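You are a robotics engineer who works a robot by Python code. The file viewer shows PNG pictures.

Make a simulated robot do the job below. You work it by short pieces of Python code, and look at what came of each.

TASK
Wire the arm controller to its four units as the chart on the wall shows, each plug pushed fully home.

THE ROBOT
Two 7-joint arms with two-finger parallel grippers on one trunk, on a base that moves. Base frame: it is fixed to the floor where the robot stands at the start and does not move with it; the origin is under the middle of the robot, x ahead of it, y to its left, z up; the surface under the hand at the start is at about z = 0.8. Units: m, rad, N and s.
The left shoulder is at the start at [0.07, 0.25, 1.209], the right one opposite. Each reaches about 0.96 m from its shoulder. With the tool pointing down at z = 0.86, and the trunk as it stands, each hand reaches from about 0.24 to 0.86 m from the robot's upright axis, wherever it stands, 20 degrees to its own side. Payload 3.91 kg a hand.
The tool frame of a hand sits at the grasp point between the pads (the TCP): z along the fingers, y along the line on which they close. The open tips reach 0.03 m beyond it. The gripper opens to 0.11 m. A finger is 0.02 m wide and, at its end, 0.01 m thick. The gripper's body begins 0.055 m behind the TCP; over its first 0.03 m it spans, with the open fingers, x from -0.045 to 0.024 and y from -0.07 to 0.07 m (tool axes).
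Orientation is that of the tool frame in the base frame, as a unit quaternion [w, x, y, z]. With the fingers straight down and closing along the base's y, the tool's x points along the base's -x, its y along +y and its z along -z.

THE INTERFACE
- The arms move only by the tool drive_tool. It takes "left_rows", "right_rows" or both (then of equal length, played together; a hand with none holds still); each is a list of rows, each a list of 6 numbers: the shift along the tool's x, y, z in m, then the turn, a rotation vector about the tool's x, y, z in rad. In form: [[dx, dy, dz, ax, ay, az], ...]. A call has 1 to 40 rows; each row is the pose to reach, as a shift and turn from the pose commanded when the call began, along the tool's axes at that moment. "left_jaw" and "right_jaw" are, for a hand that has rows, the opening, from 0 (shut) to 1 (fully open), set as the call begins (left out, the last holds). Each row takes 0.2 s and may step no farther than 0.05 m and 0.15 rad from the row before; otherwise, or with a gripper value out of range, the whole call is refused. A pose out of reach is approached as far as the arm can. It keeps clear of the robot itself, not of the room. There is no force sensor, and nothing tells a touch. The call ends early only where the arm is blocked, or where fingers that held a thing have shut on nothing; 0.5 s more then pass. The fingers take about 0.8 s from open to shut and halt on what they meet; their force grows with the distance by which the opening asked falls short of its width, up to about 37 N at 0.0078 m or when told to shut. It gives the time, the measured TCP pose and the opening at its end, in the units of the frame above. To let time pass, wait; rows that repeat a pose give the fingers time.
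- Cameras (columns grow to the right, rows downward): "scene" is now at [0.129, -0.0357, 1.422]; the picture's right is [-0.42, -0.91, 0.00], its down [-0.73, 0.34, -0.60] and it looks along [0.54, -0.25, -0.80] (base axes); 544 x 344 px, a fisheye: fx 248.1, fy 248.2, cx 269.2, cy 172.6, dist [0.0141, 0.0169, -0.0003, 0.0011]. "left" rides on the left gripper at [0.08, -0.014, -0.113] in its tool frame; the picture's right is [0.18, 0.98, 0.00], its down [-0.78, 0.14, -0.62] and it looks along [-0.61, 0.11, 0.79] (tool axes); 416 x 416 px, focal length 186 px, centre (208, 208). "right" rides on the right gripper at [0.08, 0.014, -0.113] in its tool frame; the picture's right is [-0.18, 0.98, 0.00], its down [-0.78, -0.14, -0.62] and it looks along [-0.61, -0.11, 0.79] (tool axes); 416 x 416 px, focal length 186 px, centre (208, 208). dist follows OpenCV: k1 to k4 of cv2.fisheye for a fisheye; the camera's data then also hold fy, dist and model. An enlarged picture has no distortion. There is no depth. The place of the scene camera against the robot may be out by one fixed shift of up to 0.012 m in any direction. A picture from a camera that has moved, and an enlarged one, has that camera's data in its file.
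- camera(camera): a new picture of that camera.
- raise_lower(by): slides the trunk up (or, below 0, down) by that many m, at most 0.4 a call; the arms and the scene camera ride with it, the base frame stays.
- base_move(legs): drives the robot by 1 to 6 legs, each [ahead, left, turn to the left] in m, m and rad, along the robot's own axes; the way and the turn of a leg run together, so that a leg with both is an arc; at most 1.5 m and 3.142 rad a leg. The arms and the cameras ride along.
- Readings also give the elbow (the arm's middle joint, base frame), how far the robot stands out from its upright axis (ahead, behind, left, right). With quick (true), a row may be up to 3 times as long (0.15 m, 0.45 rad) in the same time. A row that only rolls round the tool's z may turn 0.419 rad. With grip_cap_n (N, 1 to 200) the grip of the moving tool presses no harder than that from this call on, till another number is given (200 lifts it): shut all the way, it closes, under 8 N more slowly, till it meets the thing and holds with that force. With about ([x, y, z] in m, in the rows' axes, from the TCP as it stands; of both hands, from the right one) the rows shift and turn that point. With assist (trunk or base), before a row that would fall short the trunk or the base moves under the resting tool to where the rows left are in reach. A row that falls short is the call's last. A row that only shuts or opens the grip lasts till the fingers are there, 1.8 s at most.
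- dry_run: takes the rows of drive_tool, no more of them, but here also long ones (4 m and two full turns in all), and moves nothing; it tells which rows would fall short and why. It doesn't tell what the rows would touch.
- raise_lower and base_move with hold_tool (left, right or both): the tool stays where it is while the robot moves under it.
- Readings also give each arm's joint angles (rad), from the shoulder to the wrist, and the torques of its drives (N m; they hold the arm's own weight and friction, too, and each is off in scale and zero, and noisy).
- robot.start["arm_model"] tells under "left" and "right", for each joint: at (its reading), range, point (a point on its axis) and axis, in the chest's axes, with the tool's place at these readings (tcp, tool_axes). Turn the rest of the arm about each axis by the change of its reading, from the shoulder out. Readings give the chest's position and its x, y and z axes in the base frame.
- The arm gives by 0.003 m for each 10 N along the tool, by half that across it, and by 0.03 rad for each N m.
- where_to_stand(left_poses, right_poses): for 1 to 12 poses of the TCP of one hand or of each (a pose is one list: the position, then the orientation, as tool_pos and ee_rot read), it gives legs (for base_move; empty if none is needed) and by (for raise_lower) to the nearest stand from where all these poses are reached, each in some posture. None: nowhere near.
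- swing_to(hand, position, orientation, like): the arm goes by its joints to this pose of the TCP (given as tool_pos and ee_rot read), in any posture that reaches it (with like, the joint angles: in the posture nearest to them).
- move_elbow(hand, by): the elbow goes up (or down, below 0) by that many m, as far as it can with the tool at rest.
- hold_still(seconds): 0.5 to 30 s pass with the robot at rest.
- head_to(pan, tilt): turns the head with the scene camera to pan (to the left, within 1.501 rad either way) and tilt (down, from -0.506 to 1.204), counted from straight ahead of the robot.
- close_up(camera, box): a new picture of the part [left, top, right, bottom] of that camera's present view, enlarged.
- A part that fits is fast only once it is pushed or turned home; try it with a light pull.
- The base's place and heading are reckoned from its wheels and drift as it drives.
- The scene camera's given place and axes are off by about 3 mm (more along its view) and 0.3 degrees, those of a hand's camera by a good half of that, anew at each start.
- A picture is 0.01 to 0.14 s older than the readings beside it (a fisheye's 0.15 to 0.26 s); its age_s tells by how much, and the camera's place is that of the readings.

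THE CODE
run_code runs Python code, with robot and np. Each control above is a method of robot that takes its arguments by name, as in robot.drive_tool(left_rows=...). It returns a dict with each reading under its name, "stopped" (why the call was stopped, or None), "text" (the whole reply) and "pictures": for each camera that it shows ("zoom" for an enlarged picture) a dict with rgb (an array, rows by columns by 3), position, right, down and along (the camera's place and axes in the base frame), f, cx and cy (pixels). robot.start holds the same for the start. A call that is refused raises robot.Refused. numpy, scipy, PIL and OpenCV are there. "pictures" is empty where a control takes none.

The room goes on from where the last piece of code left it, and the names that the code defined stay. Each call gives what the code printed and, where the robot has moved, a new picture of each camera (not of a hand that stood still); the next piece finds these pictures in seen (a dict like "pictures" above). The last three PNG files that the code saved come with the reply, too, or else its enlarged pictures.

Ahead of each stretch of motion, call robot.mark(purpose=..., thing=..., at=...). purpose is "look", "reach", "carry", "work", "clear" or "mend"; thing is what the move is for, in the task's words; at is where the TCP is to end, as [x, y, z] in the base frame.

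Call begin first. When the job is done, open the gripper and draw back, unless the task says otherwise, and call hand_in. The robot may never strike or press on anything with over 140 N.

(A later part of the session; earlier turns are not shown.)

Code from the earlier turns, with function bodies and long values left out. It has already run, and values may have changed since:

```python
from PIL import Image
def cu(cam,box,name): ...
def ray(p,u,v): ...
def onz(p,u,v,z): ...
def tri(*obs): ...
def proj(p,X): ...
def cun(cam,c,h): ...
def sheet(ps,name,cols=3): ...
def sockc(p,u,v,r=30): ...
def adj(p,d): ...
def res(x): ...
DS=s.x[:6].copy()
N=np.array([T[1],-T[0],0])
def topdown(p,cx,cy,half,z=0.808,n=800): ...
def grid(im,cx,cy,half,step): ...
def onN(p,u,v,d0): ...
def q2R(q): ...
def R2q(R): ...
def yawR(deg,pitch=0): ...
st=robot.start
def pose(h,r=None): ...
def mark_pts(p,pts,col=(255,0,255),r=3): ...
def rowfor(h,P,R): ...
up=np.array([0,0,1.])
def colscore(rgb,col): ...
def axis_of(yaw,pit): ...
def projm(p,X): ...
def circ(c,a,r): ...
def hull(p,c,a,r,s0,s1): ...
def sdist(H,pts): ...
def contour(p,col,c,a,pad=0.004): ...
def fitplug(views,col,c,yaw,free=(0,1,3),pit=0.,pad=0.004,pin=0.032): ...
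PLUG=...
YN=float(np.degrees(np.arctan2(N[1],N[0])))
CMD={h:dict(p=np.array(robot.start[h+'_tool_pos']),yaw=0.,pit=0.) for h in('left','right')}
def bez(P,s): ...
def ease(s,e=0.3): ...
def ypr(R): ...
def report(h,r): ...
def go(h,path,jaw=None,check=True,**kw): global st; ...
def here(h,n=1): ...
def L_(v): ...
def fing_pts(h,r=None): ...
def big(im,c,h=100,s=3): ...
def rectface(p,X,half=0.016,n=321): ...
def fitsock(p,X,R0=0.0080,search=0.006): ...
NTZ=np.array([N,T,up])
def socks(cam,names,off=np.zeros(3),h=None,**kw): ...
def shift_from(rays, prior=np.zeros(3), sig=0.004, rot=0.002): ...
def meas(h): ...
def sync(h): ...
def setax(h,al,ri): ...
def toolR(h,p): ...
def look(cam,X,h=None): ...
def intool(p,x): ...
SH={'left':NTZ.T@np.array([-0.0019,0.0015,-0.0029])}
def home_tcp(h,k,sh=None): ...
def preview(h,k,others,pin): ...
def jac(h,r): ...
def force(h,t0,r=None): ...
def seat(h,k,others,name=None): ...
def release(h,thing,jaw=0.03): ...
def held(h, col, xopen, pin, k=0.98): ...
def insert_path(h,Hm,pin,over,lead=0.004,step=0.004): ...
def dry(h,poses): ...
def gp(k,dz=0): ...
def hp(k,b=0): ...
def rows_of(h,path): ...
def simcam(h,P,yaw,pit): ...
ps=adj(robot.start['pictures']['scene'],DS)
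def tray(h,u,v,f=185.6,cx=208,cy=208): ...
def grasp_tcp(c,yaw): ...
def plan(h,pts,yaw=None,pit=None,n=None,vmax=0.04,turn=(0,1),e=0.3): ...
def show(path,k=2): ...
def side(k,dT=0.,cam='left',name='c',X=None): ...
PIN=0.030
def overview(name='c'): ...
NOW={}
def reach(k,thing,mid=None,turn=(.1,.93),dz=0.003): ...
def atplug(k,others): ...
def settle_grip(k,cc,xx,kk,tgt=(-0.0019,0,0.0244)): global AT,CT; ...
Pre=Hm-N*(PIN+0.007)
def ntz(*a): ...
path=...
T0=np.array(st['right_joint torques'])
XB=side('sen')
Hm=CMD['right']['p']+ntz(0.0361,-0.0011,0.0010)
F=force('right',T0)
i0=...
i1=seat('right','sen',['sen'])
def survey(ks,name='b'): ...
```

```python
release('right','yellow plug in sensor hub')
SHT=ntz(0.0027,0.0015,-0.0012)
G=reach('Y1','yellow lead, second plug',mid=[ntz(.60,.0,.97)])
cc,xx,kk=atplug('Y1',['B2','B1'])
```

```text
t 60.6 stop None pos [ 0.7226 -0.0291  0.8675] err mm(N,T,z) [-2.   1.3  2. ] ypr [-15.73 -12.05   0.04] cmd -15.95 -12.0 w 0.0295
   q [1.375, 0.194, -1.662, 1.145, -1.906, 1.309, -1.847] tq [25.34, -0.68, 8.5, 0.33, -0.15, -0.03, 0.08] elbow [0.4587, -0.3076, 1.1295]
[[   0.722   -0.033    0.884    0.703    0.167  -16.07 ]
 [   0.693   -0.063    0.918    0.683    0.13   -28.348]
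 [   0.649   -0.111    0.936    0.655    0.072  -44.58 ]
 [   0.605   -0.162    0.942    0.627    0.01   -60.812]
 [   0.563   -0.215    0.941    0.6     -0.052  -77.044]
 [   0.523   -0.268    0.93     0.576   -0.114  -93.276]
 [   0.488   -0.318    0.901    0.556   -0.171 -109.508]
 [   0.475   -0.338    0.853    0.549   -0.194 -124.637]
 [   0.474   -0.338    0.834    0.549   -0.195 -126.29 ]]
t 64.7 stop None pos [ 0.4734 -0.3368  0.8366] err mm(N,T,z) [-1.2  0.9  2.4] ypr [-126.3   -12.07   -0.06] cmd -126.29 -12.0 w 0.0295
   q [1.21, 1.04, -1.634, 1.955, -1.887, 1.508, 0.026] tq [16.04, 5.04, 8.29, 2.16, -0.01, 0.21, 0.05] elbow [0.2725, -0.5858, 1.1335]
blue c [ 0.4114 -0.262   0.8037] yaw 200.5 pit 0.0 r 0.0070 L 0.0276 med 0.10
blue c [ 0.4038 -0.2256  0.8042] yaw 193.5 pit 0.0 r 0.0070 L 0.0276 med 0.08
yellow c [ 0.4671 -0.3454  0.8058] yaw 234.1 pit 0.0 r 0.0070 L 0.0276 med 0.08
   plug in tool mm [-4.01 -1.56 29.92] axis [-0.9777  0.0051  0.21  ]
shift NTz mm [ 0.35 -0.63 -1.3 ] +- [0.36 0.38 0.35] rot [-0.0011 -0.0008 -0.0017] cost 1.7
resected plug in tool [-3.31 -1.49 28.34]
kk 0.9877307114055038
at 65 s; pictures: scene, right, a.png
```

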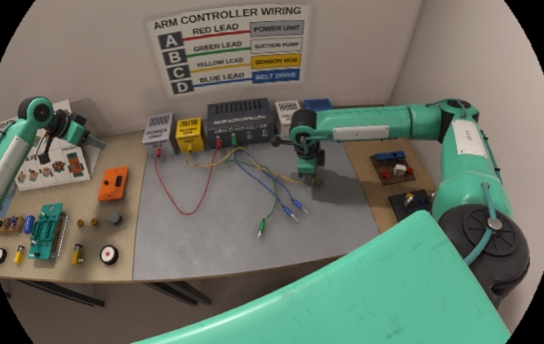

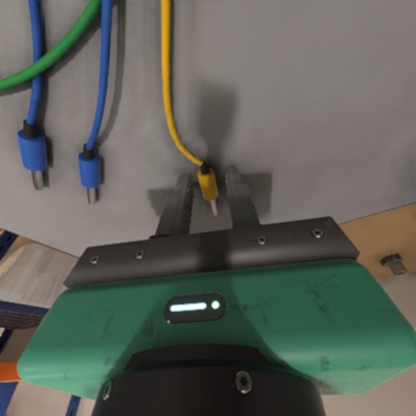

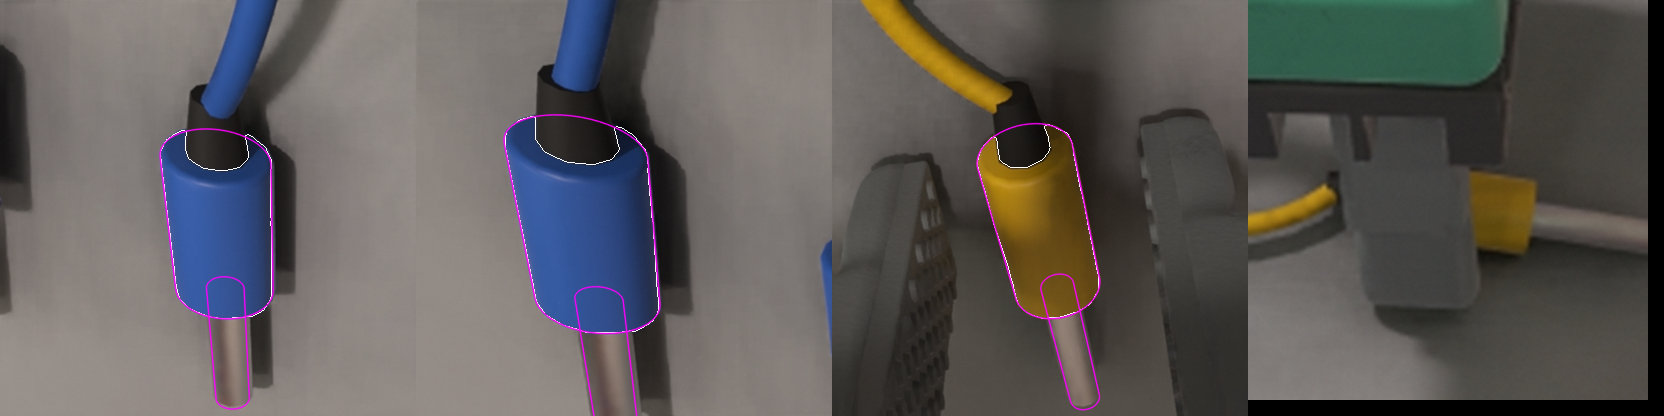

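```python
settle_grip('Y1',cc,xx,0.987,tgt=(-0.0025,0,0.0252))
SH['right']=ntz(0.001,-0.001,-0.0021)
Hm=home_tcp('right','C');Pre=Hm-N*(PIN+0.007)
p0=CMD['right']['p']
path=plan('right',[p0+up*0.07,ntz(.58,-.17,.94),ntz(.62,-.07,.94),Pre-N*0.03+up*0.02,Pre],YN,turn=(.05,.85),e=0.2)
show(path)
robot.mark(purpose='carry',thing='yellow lead plug to controller socket C',at=L_(Pre))
go('right',path)
T0=np.array(st['right_joint torques'])
y,d=preview('right','C',['suc','D'],PIN)
SIDE_OFF=ntz(-0.001,0.006,-0.0015)
XB=side('C')
```

```text
move mm [-1.7  0.  -2.7] 0.30301307474837813
t 65.7 stop None pos [ 0.472  -0.3364  0.8338] err mm(N,T,z) [-1.   1.4  2.3] ypr [-125.68  -12.11   -0.02] cmd -125.99 -12.0 w 0.0295
   q [1.206, 1.042, -1.635, 1.958, -1.892, 1.504, 0.021] tq [15.83, 5.17, 7.97, 2.6, -0.16, 0.21, 0.05] elbow [0.2744, -0.5849, 1.1292]
yellow c [ 0.4674 -0.3458  0.8051] yaw 234.2 pit 0.0 r 0.0070 L 0.0276 med 0.08
   plug in tool mm [-3.58  0.34 27.8 ] axis [-0.9778 -0.0032  0.2095]
t 66.2 stop None pos [ 0.4715 -0.338   0.8341] err mm(N,T,z) [-1.1 -0.3  2.6] ypr [-125.68  -12.11   -0.02] cmd -125.99 -12.0 w 0.0124
   q [1.206, 1.044, -1.635, 1.96, -1.89, 1.504, 0.019] tq [15.3, 4.82, 8.1, 1.95, -0.09, 0.16, 0.06] elbow [0.275, -0.5842, 1.1271]
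yellow c [ 0.4674 -0.3446  0.8051] yaw -125.7 pit 0.0 r 0.0070 L 0.0276 med 0.40
   plug in tool mm [-1.56 -0.27 25.74] axis [-0.9778  0.0001  0.2097]
[[   0.473   -0.338    0.842    0.548   -0.195 -122.067]
 [   0.479   -0.334    0.873    0.553   -0.19  -105.397]
 [   0.498   -0.319    0.903    0.567   -0.17   -88.602]
 [   0.525   -0.296    0.917    0.586   -0.14   -71.808]
 [   0.552   -0.269    0.919    0.605   -0.107  -55.013]
 [   0.579   -0.242    0.911    0.623   -0.074  -38.219]
 [   0.605   -0.221    0.893    0.643   -0.046  -21.424]
 [   0.628   -0.212    0.873    0.662   -0.031  -15.949]
 [   0.636   -0.213    0.866    0.67    -0.03   -15.949]]
t 70.4 stop None pos [ 0.6359 -0.2116  0.8671] err mm(N,T,z) [-0.7  1.2  1.1] ypr [-16.15 -12.09  -0.26] cmd -15.95 -12.0 w 0.0124
   q [1.377, 0.7, -1.7, 1.672, -1.963, 1.281, -1.801] tq [21.35, 2.1, 9.5, 1.14, -0.21, -0.15, 0.12] elbow [0.3817, -0.4928, 1.146]
suc d mm [ 1.   -0.45 -2.71] r 8.17 n 91
D d mm [ 1.   -1.23 -2.55] r 8.21 n 45
C d mm [ 1.   -1.31 -2.55] r 8.21 n 40
shift NTz mm [ 1.95 -1.54 -3.26] +- [0.54 0.41 0.5 ] rot [-0.0005  0.0001 -0.    ] cost 0.5
socket - tip (N,T,z) mm [ 7.9  -0.55 -1.18] axis NTz [1.     0.0007 0.    ]
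side sock [-1.    5.82 -0.76] 82
at 70 s; pictures: scene, right, a.png, b.png, c.png
```

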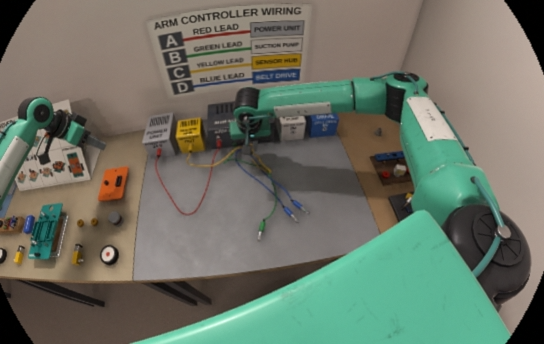

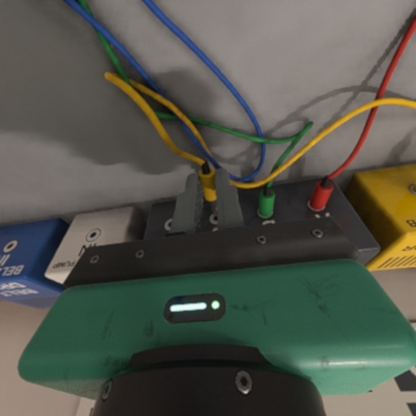

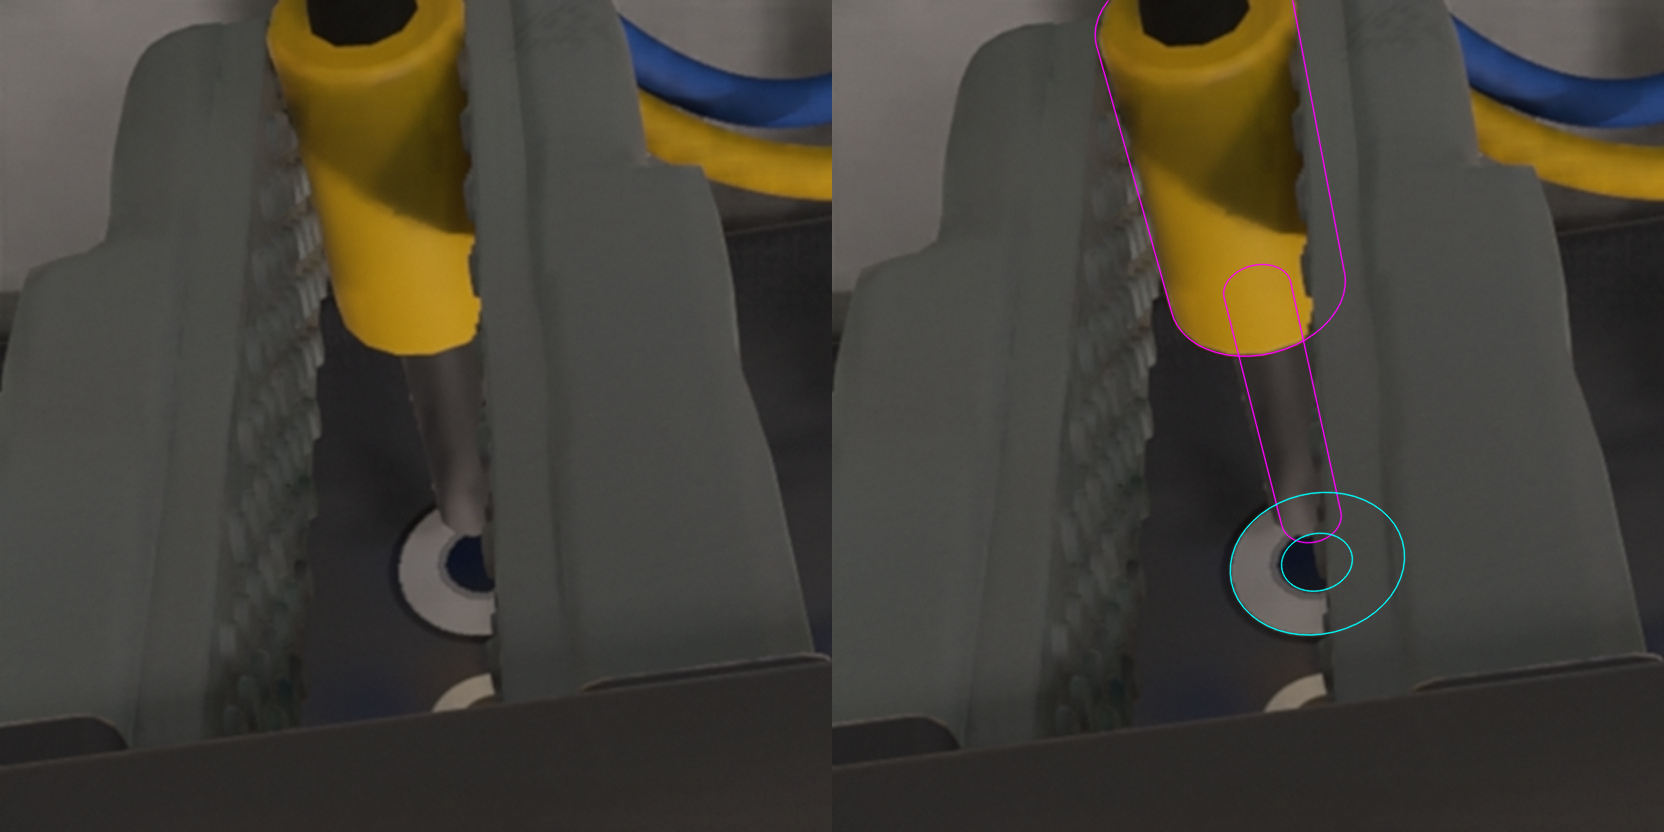

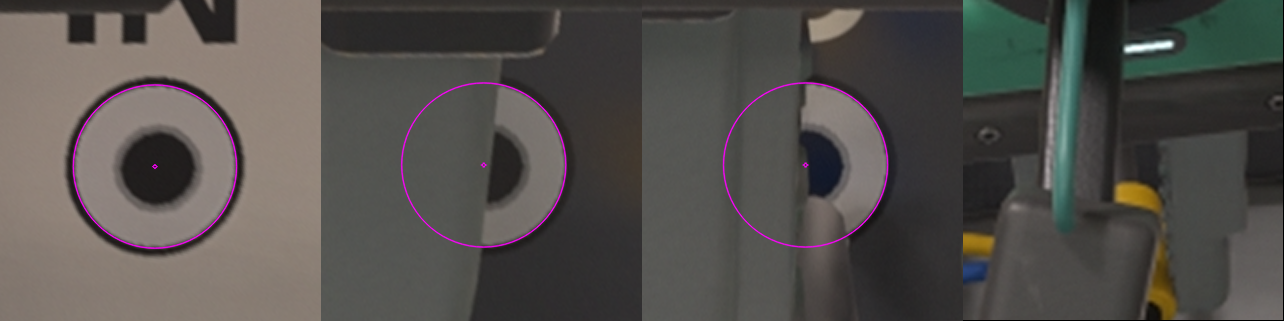

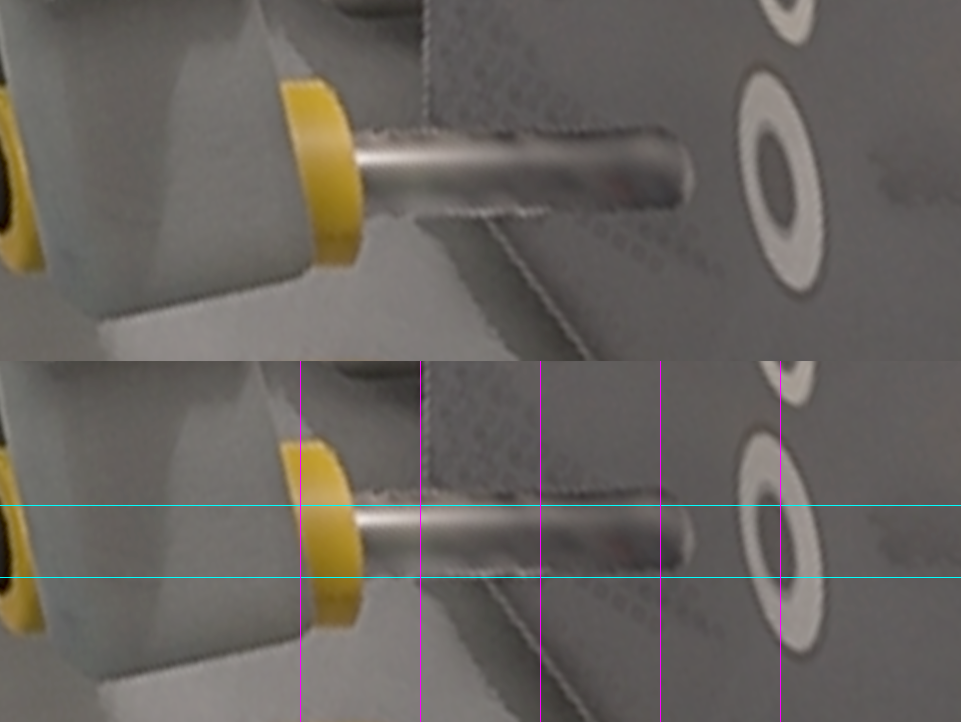

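```python
def push(k,d,thing,refs,over=0.0058):
    global Hm,i0
    Hm=CMD['right']['p']+ntz(*d)/1000+N*PIN
    robot.mark(purpose='work',thing=thing,at=L_(Hm))
    go('right',insert_path('right',Hm,PIN,over,lead=0.0055,step=0.0055))
    force('right',T0)
    side(k,X=XB)
    i0=seat('right',k,refs);sheet(i0,'a')
SH['right']=y
push('C',(7.6,-0.45,-1.5),'push yellow plug home in socket C',['suc','D'])
```

```text
t 72.6 stop None pos [ 0.6705 -0.2217  0.8673] err mm(N,T,z) [-8.   1.5  2.8] ypr [-15.8  -11.37  -0.16] cmd -15.95 -12.0 w 0.0123
   q [1.379, 0.66, -1.684, 1.527, -1.911, 1.264, -1.918] tq [25.49, 2.86, 10.82, -3.31, -2.14, -1.03, -0.01] elbow [0.3909, -0.4814, 1.1468]
force on hand NTz [-11.4  -0.7   1.3]  fk-cmd mm [-9.4  1.1  5.3]
suc d mm [ 2.95  3.88 -0.21] r 7.92 n 91
D d mm [ 2.95  0.36 -0.15] r 7.96 n 91
shift NTz mm [ 7.36 -2.04 -4.57] +- [0.63 0.46 0.62] rot [-0.0002  0.0002 -0.0001] cost 1.0
at 73 s; pictures: scene, right, c.png, a.png
```

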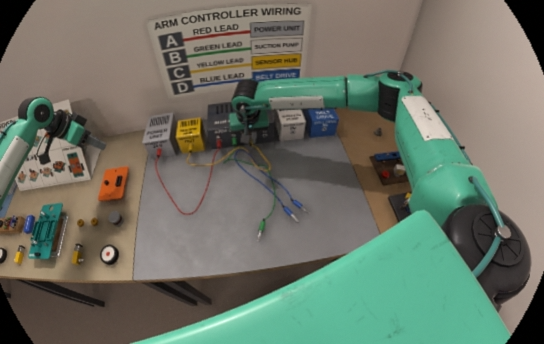

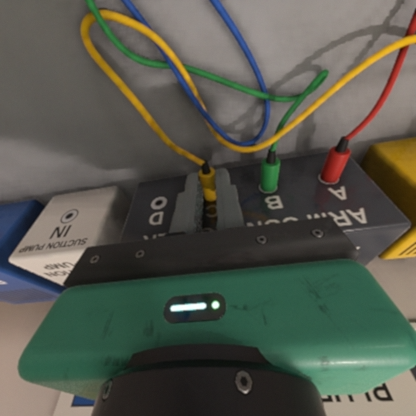

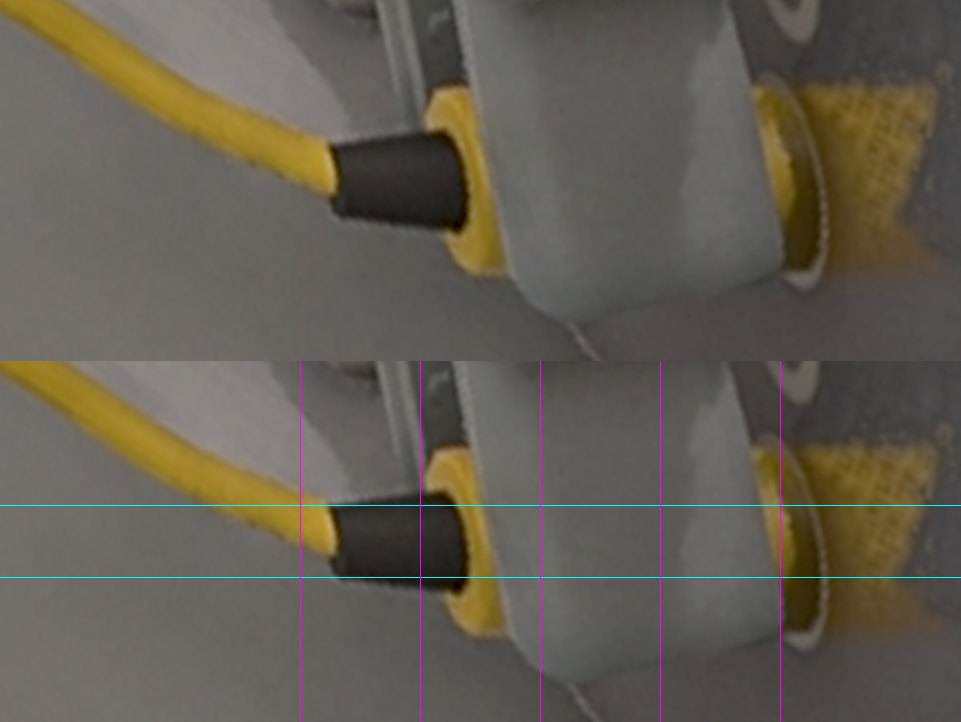

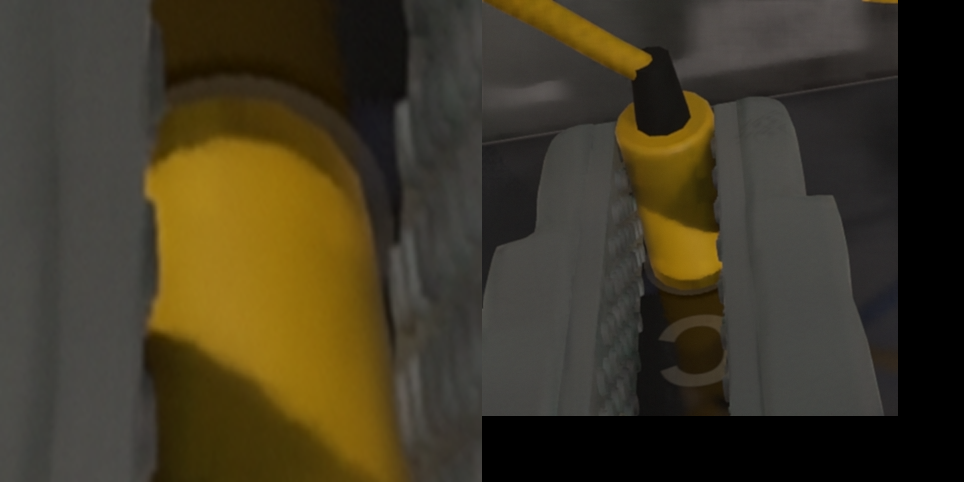

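```python
def pull(k,thing,refs,back=0.0018):
    robot.mark(purpose='work',thing=thing,at=L_(Hm))
    go('right',plan('right',[Hm-N*back],n=2),check=False)
    force('right',T0)
    i1=seat('right',k,refs);sheet([i0[0],i1[0]],'a')
pull('C','light pull on yellow plug in socket C',['suc','D'])
survey(['G2','B1','B2']);overview()
```

```text
t 73.4 stop None pos [ 0.6701 -0.2217  0.8669] err mm(N,T,z) [-0.8  1.4  2.4] ypr [-15.96 -11.93   0.05] cmd -15.95 -12.0 w 0.0123
   q [1.379, 0.667, -1.684, 1.545, -1.927, 1.26, -1.902] tq [21.28, 2.26, 8.77, 1.75, 0.08, 0.14, 0.17] elbow [0.3923, -0.4815, 1.1428]
force on hand NTz [ 2.   0.9 -0.4]  fk-cmd mm [-2.9  1.7  6.5]
suc d mm [ 2.95 -5.93 -7.5 ] r 8.43 n 90
D d mm [ 2.95 -3.51 -7.14] r 8.45 n 90
shift NTz mm [ 0.13 -2.01 -4.4 ] +- [0.64 0.46 0.63] rot [-0.0006  0.0001  0.0006] cost 0.4
green c [ 0.3939 -0.1391  0.8085] yaw 141.2 pit 0.0 r 0.0070 L 0.0276 med 0.16
   moved [-1.1 -0.1  0. ]
blue c [ 0.4058 -0.2256  0.8079] yaw 193.5 pit 0.0 r 0.0070 L 0.0276 med 0.11
   moved [-0.9 -0.2  0. ]
blue c [ 0.4153 -0.261   0.8082] yaw 202.2 pit 0.0 r 0.0070 L 0.0276 med 0.10
   moved [0.2 0.3 0. ]
at 73 s; pictures: scene, a.png, b.png, c.png
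```

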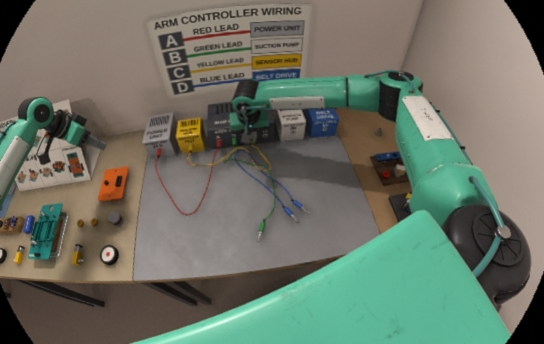

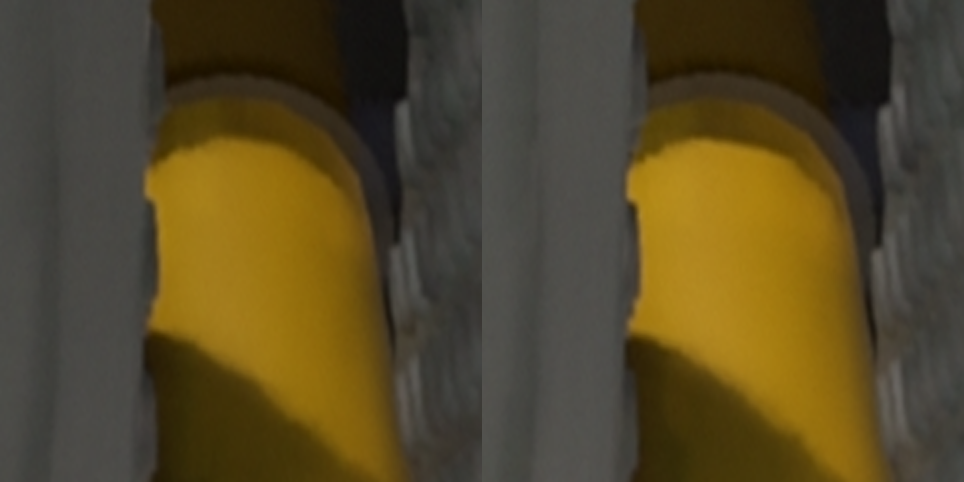

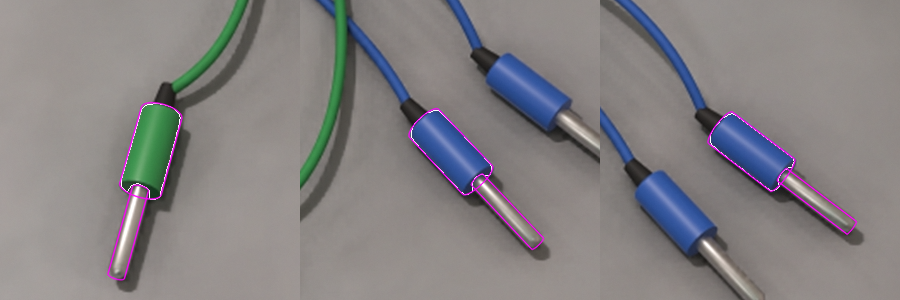

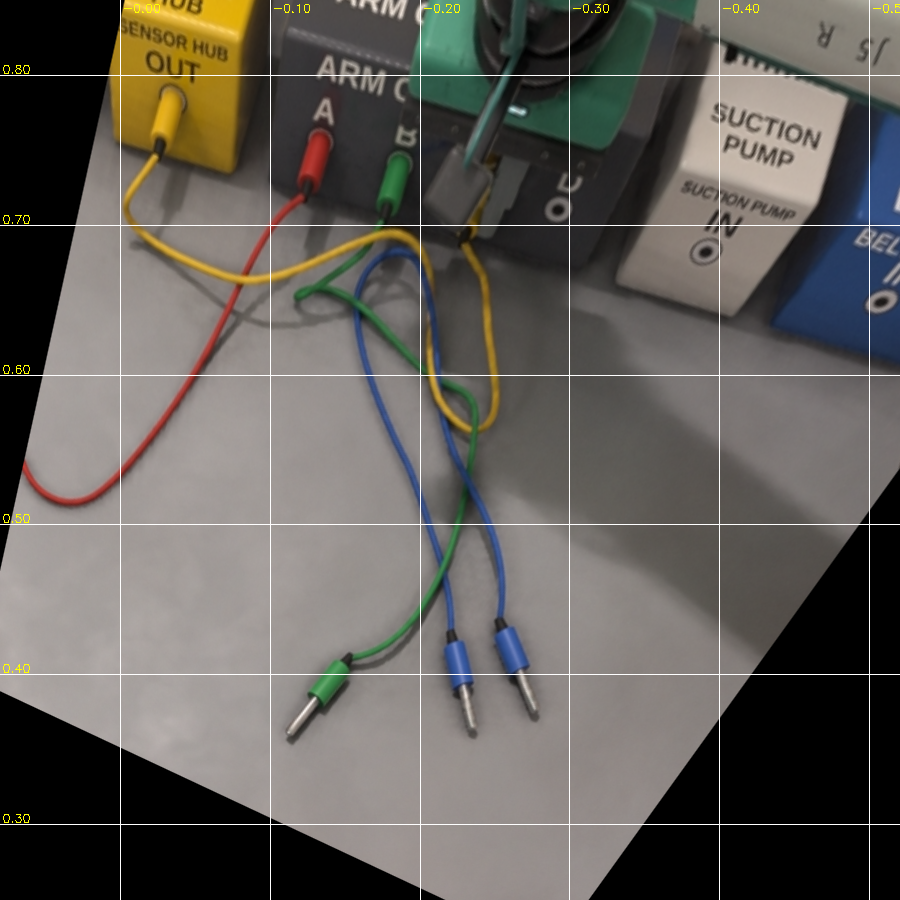

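```python
release('right','yellow plug in socket C',jaw=0.024)
SHT=ntz(0.0015,-0.0017,-0.0012)
G=reach('B2','blue lead, first plug',mid=[ntz(.62,-.07,.95)],turn=(.1,.9))
cc,xx,kk=atplug('B2',['G2','B1'])
```

```text
t 74.0 stop None pos [ 0.669  -0.2218  0.8667] err mm(N,T,z) [-1.8  1.   2.2] ypr [-15.96 -11.93   0.05] cmd -15.95 -12.0 w 0.0232
   q [1.379, 0.668, -1.686, 1.548, -1.929, 1.26, -1.901] tq [22.14, 1.4, 9.13, 0.72, -0.25, -0.08, 0.13] elbow [0.3898, -0.4817, 1.1434]
[[   0.67    -0.223    0.873    0.706   -0.03   -15.949]
 [   0.664   -0.224    0.896    0.7     -0.033  -23.336]
 [   0.637   -0.228    0.92     0.675   -0.045  -40.278]
 [   0.601   -0.234    0.932    0.642   -0.06   -57.22 ]
 [   0.564   -0.239    0.936    0.608   -0.075  -74.162]
 [   0.526   -0.245    0.935    0.573   -0.091  -91.104]
 [   0.489   -0.251    0.928    0.539   -0.107 -108.046]
 [   0.455   -0.256    0.912    0.508   -0.121 -124.988]
 [   0.43    -0.259    0.884    0.485   -0.131 -141.93 ]
 [   0.423   -0.261    0.853    0.478   -0.134 -156.534]
 [   0.422   -0.261    0.836    0.478   -0.135 -157.788]]
t 78.9 stop None pos [ 0.4212 -0.2588  0.8354] err mm(N,T,z) [-1.4  1.5  1.2] ypr [-157.87  -12.2     0.19] cmd -157.79 -12.0 w 0.0232
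   q [1.147, 0.96, -1.6, 2.075, -1.829, 1.518, 0.756] tq [15.33, 4.72, 7.55, 3.14, -0.03, 0.04, 0.03] elbow [0.2935, -0.567, 1.1072]
green c [ 0.3924 -0.1386  0.8045] yaw 141.2 pit 0.0 r 0.0070 L 0.0276 med 0.09
blue c [ 0.4042 -0.2272  0.8039] yaw 193.7 pit 0.0 r 0.0070 L 0.0276 med 0.12
blue c [ 0.4144 -0.2635  0.8049] yaw 202.4 pit 0.0 r 0.0070 L 0.0276 med 0.16
   plug in tool mm [-1.88 -0.33 30.36] axis [-0.9771  0.0029  0.2126]
shift NTz mm [ 1.86 -1.37 -0.78] +- [0.37 0.39 0.41] rot [0.0011 0.0002 0.0011] cost 0.8
resected plug in tool [-0.06 -0.07 27.4 ]
kk 0.9772224453558359
at 79 s; pictures: scene, right, a.png
```

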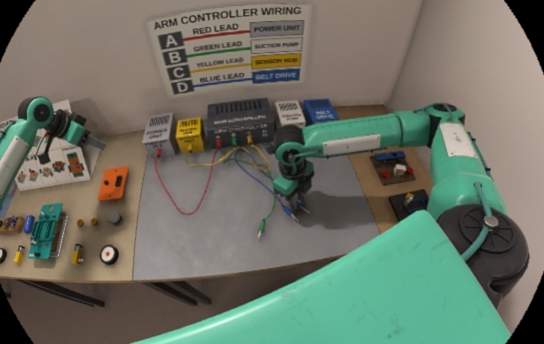

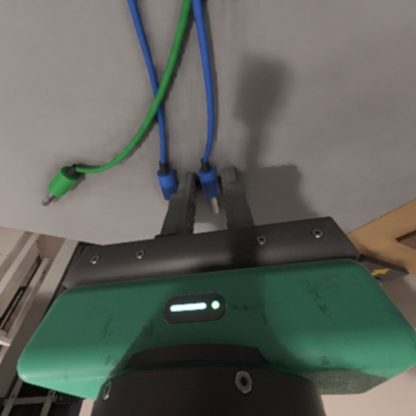

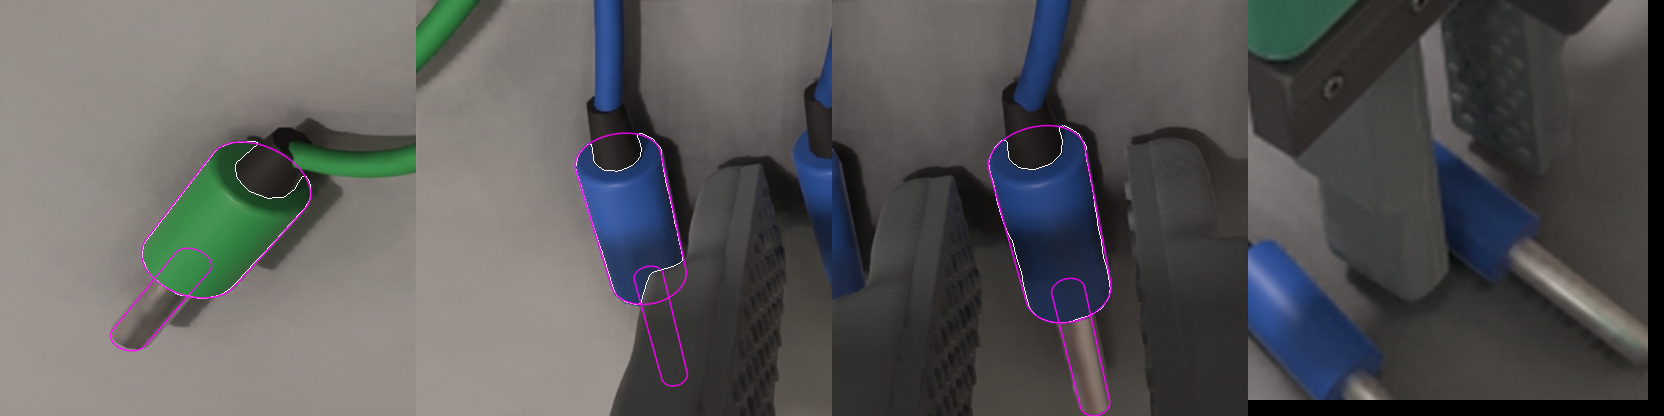

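```python
print('side wall',NTZ@onz(ps,388,103,0.8),NTZ@onz(ps,438,195,0.8))
settle_grip('B2',cc,xx,0.978,tgt=(-0.0022,0,0.0247))
SH['right']=ntz(0.0015,-0.0015,-0.0028)
Hm=home_tcp('right','belt');Pre=Hm-N*(PIN+0.007)
p0=CMD['right']['p']
path=plan('right',[p0+up*0.06,ntz(.49,-.21,.91),ntz(.55,-.285,.90),Pre-N*0.05,Pre],YN,turn=(.04,.88),e=0.2)
show(path)
robot.mark(purpose='carry',thing='blue lead plug to belt drive socket',at=L_(Pre))
go('right',path)
T0=np.array(st['right_joint torques'])
y,d=preview('right','belt',['suc','D'],PIN)
SIDE_OFF=ntz(-0.001,0.010,0.0)
XB=side('belt')
```

```text
side wall [ 0.9107 -0.6806  0.8   ] [ 0.4134 -0.6402  0.8   ]
move mm [ 1.5  0.6 -2.8] 0.1795038002221645
t 79.5 stop None pos [ 0.4218 -0.2592  0.8329] err mm(N,T,z) [-2.   0.2  1.5] ypr [-157.76  -12.2     0.18] cmd -157.61 -12.0 w 0.0232
   q [1.145, 0.958, -1.6, 2.07, -1.831, 1.515, 0.752] tq [14.85, 4.44, 7.67, 2.97, -0.02, 0.04, 0.09] elbow [0.2931, -0.566, 1.1061]
blue c [ 0.4148 -0.2629  0.8037] yaw 202.3 pit 0.0 r 0.0070 L 0.0276 med 0.18
   plug in tool mm [-3.24 -0.68 29.  ] axis [-0.9776  0.0028  0.2106]
t 80.1 stop None pos [ 0.4228 -0.2588  0.8326] err mm(N,T,z) [-1.1  0.9  1.2] ypr [-157.75  -12.18    0.06] cmd -157.61 -12.0 w 0.0124
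   q [1.143, 0.956, -1.6, 2.068, -1.831, 1.515, 0.752] tq [15.26, 4.25, 7.41, 3.0, 0.05, 0.05, 0.09] elbow [0.2928, -0.5632, 1.1069]
blue c [ 0.4141 -0.2632  0.8037] yaw -157.8 pit 0.0 r 0.0070 L 0.0276 med 0.71
   plug in tool mm [-2.06 -0.3  25.98] axis [-0.9773 -0.0002  0.2119]
[[   0.424   -0.261    0.839    0.479   -0.134 -154.431]
 [   0.423   -0.269    0.861    0.481   -0.143 -138.331]
 [   0.425   -0.296    0.882    0.49    -0.168 -121.484]
 [   0.431   -0.328    0.891    0.505   -0.197 -104.637]
 [   0.442   -0.361    0.894    0.525   -0.225  -87.79 ]
 [   0.459   -0.391    0.891    0.549   -0.25   -70.942]
 [   0.48    -0.418    0.885    0.576   -0.27   -54.095]
 [   0.506   -0.439    0.877    0.607   -0.284  -37.248]
 [   0.535   -0.456    0.869    0.639   -0.291  -20.633]
 [   0.557   -0.464    0.866    0.663   -0.293  -15.949]
 [   0.564   -0.466    0.865    0.671   -0.293  -15.949]]
t 84.9 stop None pos [ 0.5631 -0.4646  0.8679] err mm(N,T,z) [-1.4  1.   2.5] ypr [-16.18 -11.82   0.06] cmd -15.95 -12.0 w 0.0124
   q [1.347, 1.243, -1.7, 1.773, -1.89, 1.119, -2.234] tq [13.95, 4.35, 9.0, 0.53, -0.32, -0.21, 0.08] elbow [0.2111, -0.6179, 1.1758]
suc d mm [ 1.5  -1.47 -3.96] r 8.25 n 91
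D d mm [ 1.5  -7.67 -8.77] r 8.26 n 6
belt d mm [ 1.5  -2.3  -3.82] r 8.22 n 41
shift NTz mm [ 0.38 -2.19 -3.01] +- [0.52 0.45 0.49] rot [ 0.0003 -0.0001 -0.0002] cost 0.1
socket - tip (N,T,z) mm [ 5.93 -0.54  0.07] axis NTz [ 1.    -0.002 -0.006]
side sock [-1.    3.37 -3.42] 23
at 85 s; pictures: scene, right, a.png, b.png, c.png
```

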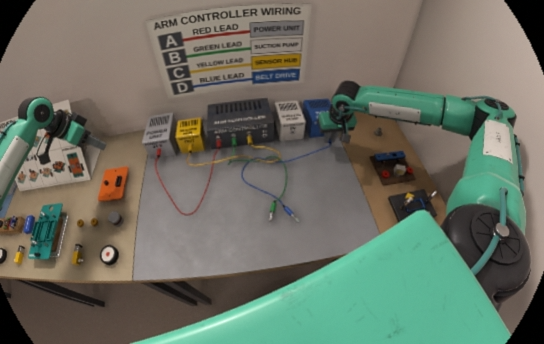

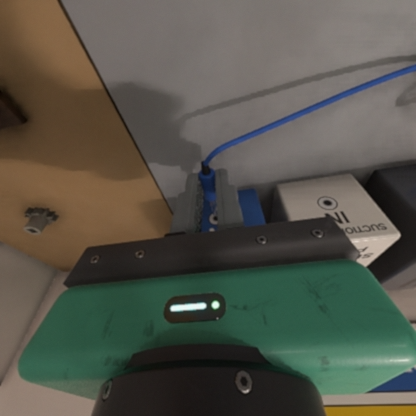

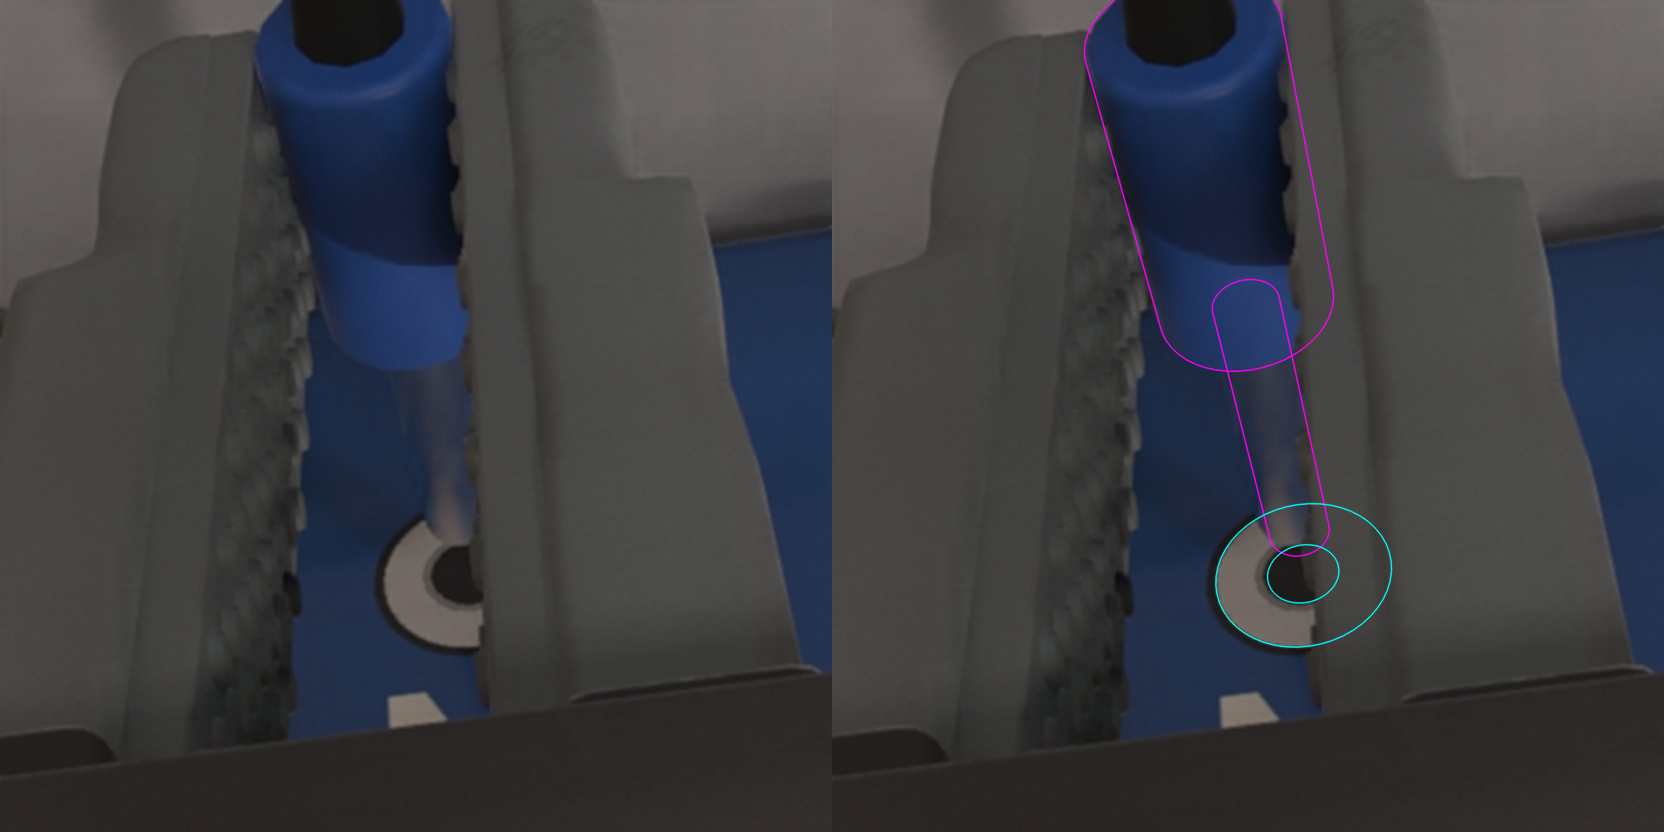

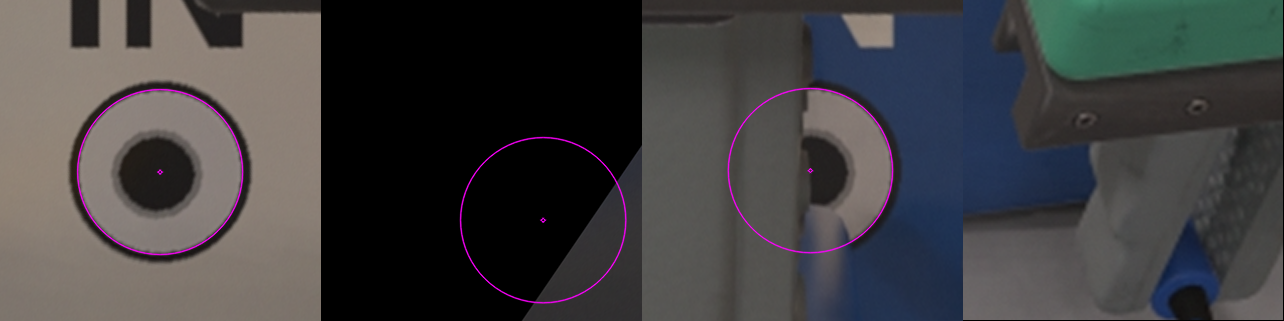

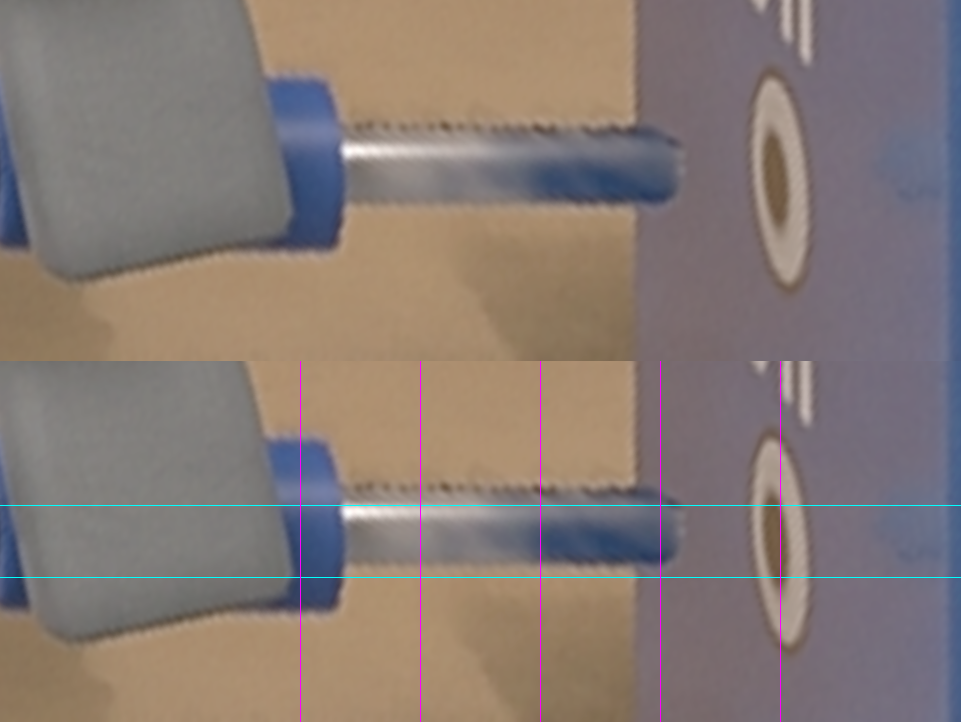

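```python
overview();Image.fromarray(cun('scene',(265,170),38)['rgb']).resize((900,900),Image.BICUBIC).save('b.png')
```

```text
at 85 s; pictures: c.png, b.png
```

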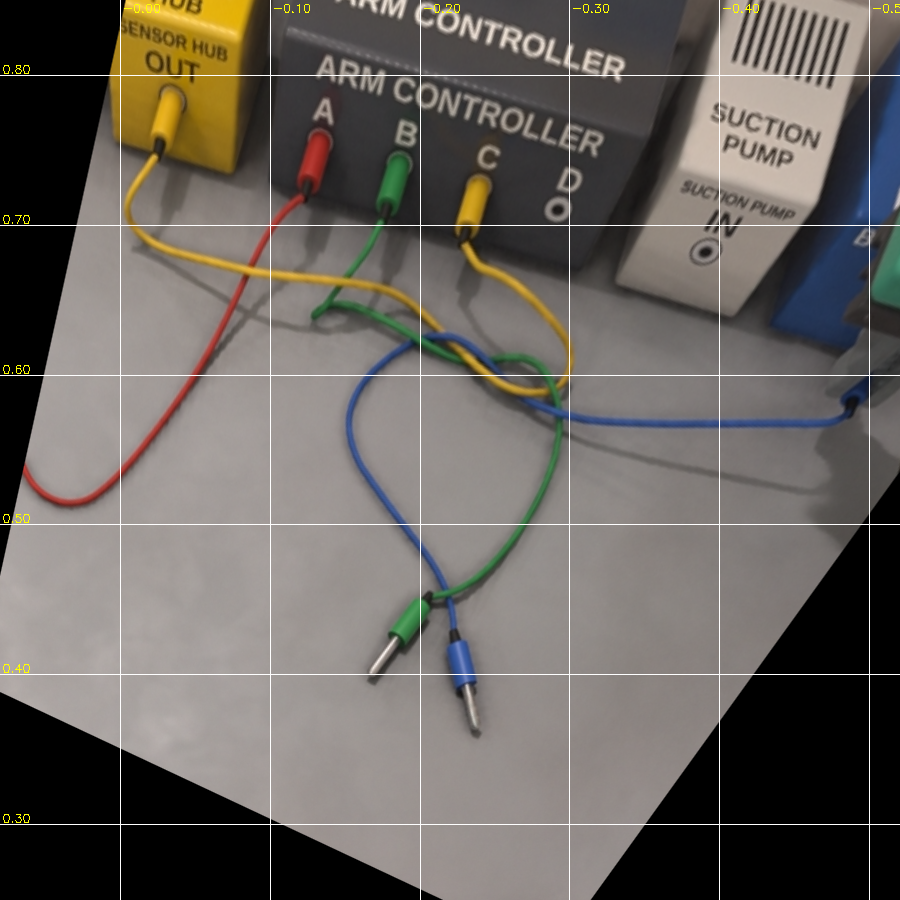

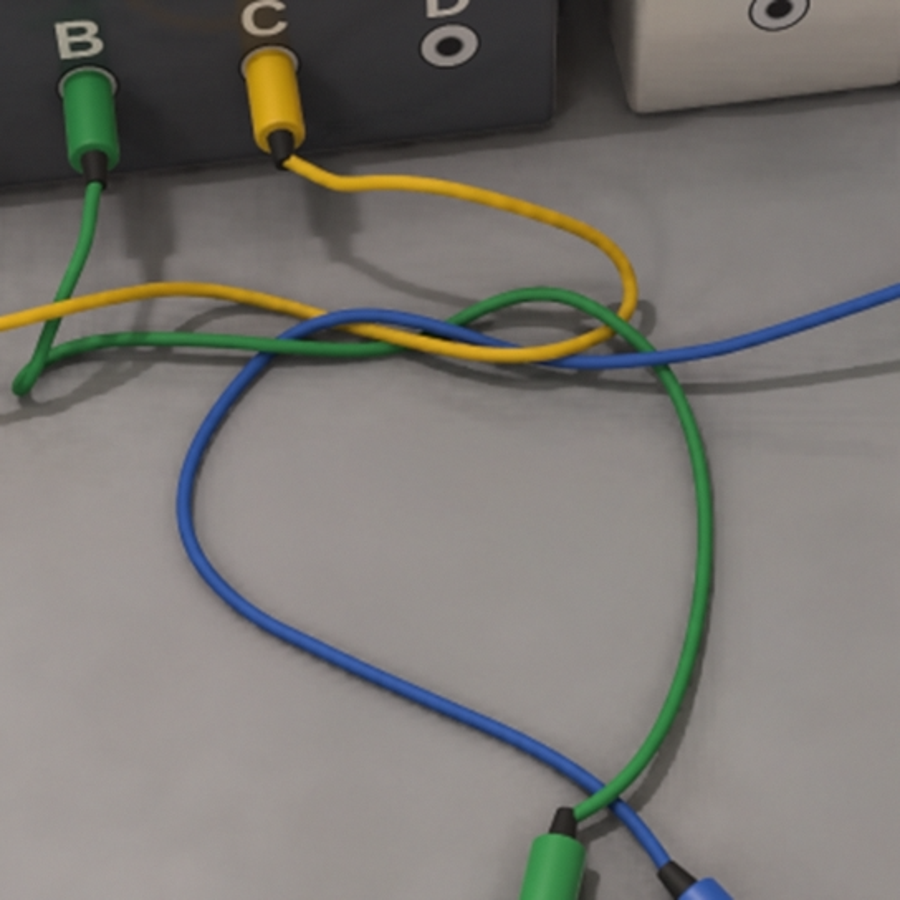

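```python
SH['right']=y
push('belt',(8.2,-0.3,-1.6),'push blue plug home in belt drive',['suc','belt'],over=0.006)
```

```text
t 87.2 stop None pos [ 0.5988 -0.475   0.8668] err mm(N,T,z) [-8.4  1.1  3. ] ypr [-16.04 -11.29  -0.27] cmd -15.95 -12.0 w 0.0124
   q [1.347, 1.164, -1.679, 1.621, -1.833, 1.126, -2.328] tq [19.22, 2.4, 12.39, -4.15, -2.17, -2.46, 0.0] elbow [0.2428, -0.6099, 1.1687]
force on hand NTz [-16.   -0.5   2.5]  fk-cmd mm [-11.    0.1   6. ]
suc d mm [ 1.38 -6.01  1.52] r 7.84 n 91
belt d mm [ 1.38  0.59 -4.15] r 8.17 n 10
shift NTz mm [ 3.83 -3.96 -1.  ] +- [2.47 2.03 2.47] rot [0.     0.0002 0.0001] cost 0.6
at 87 s; pictures: scene, right, c.png, a.png
```

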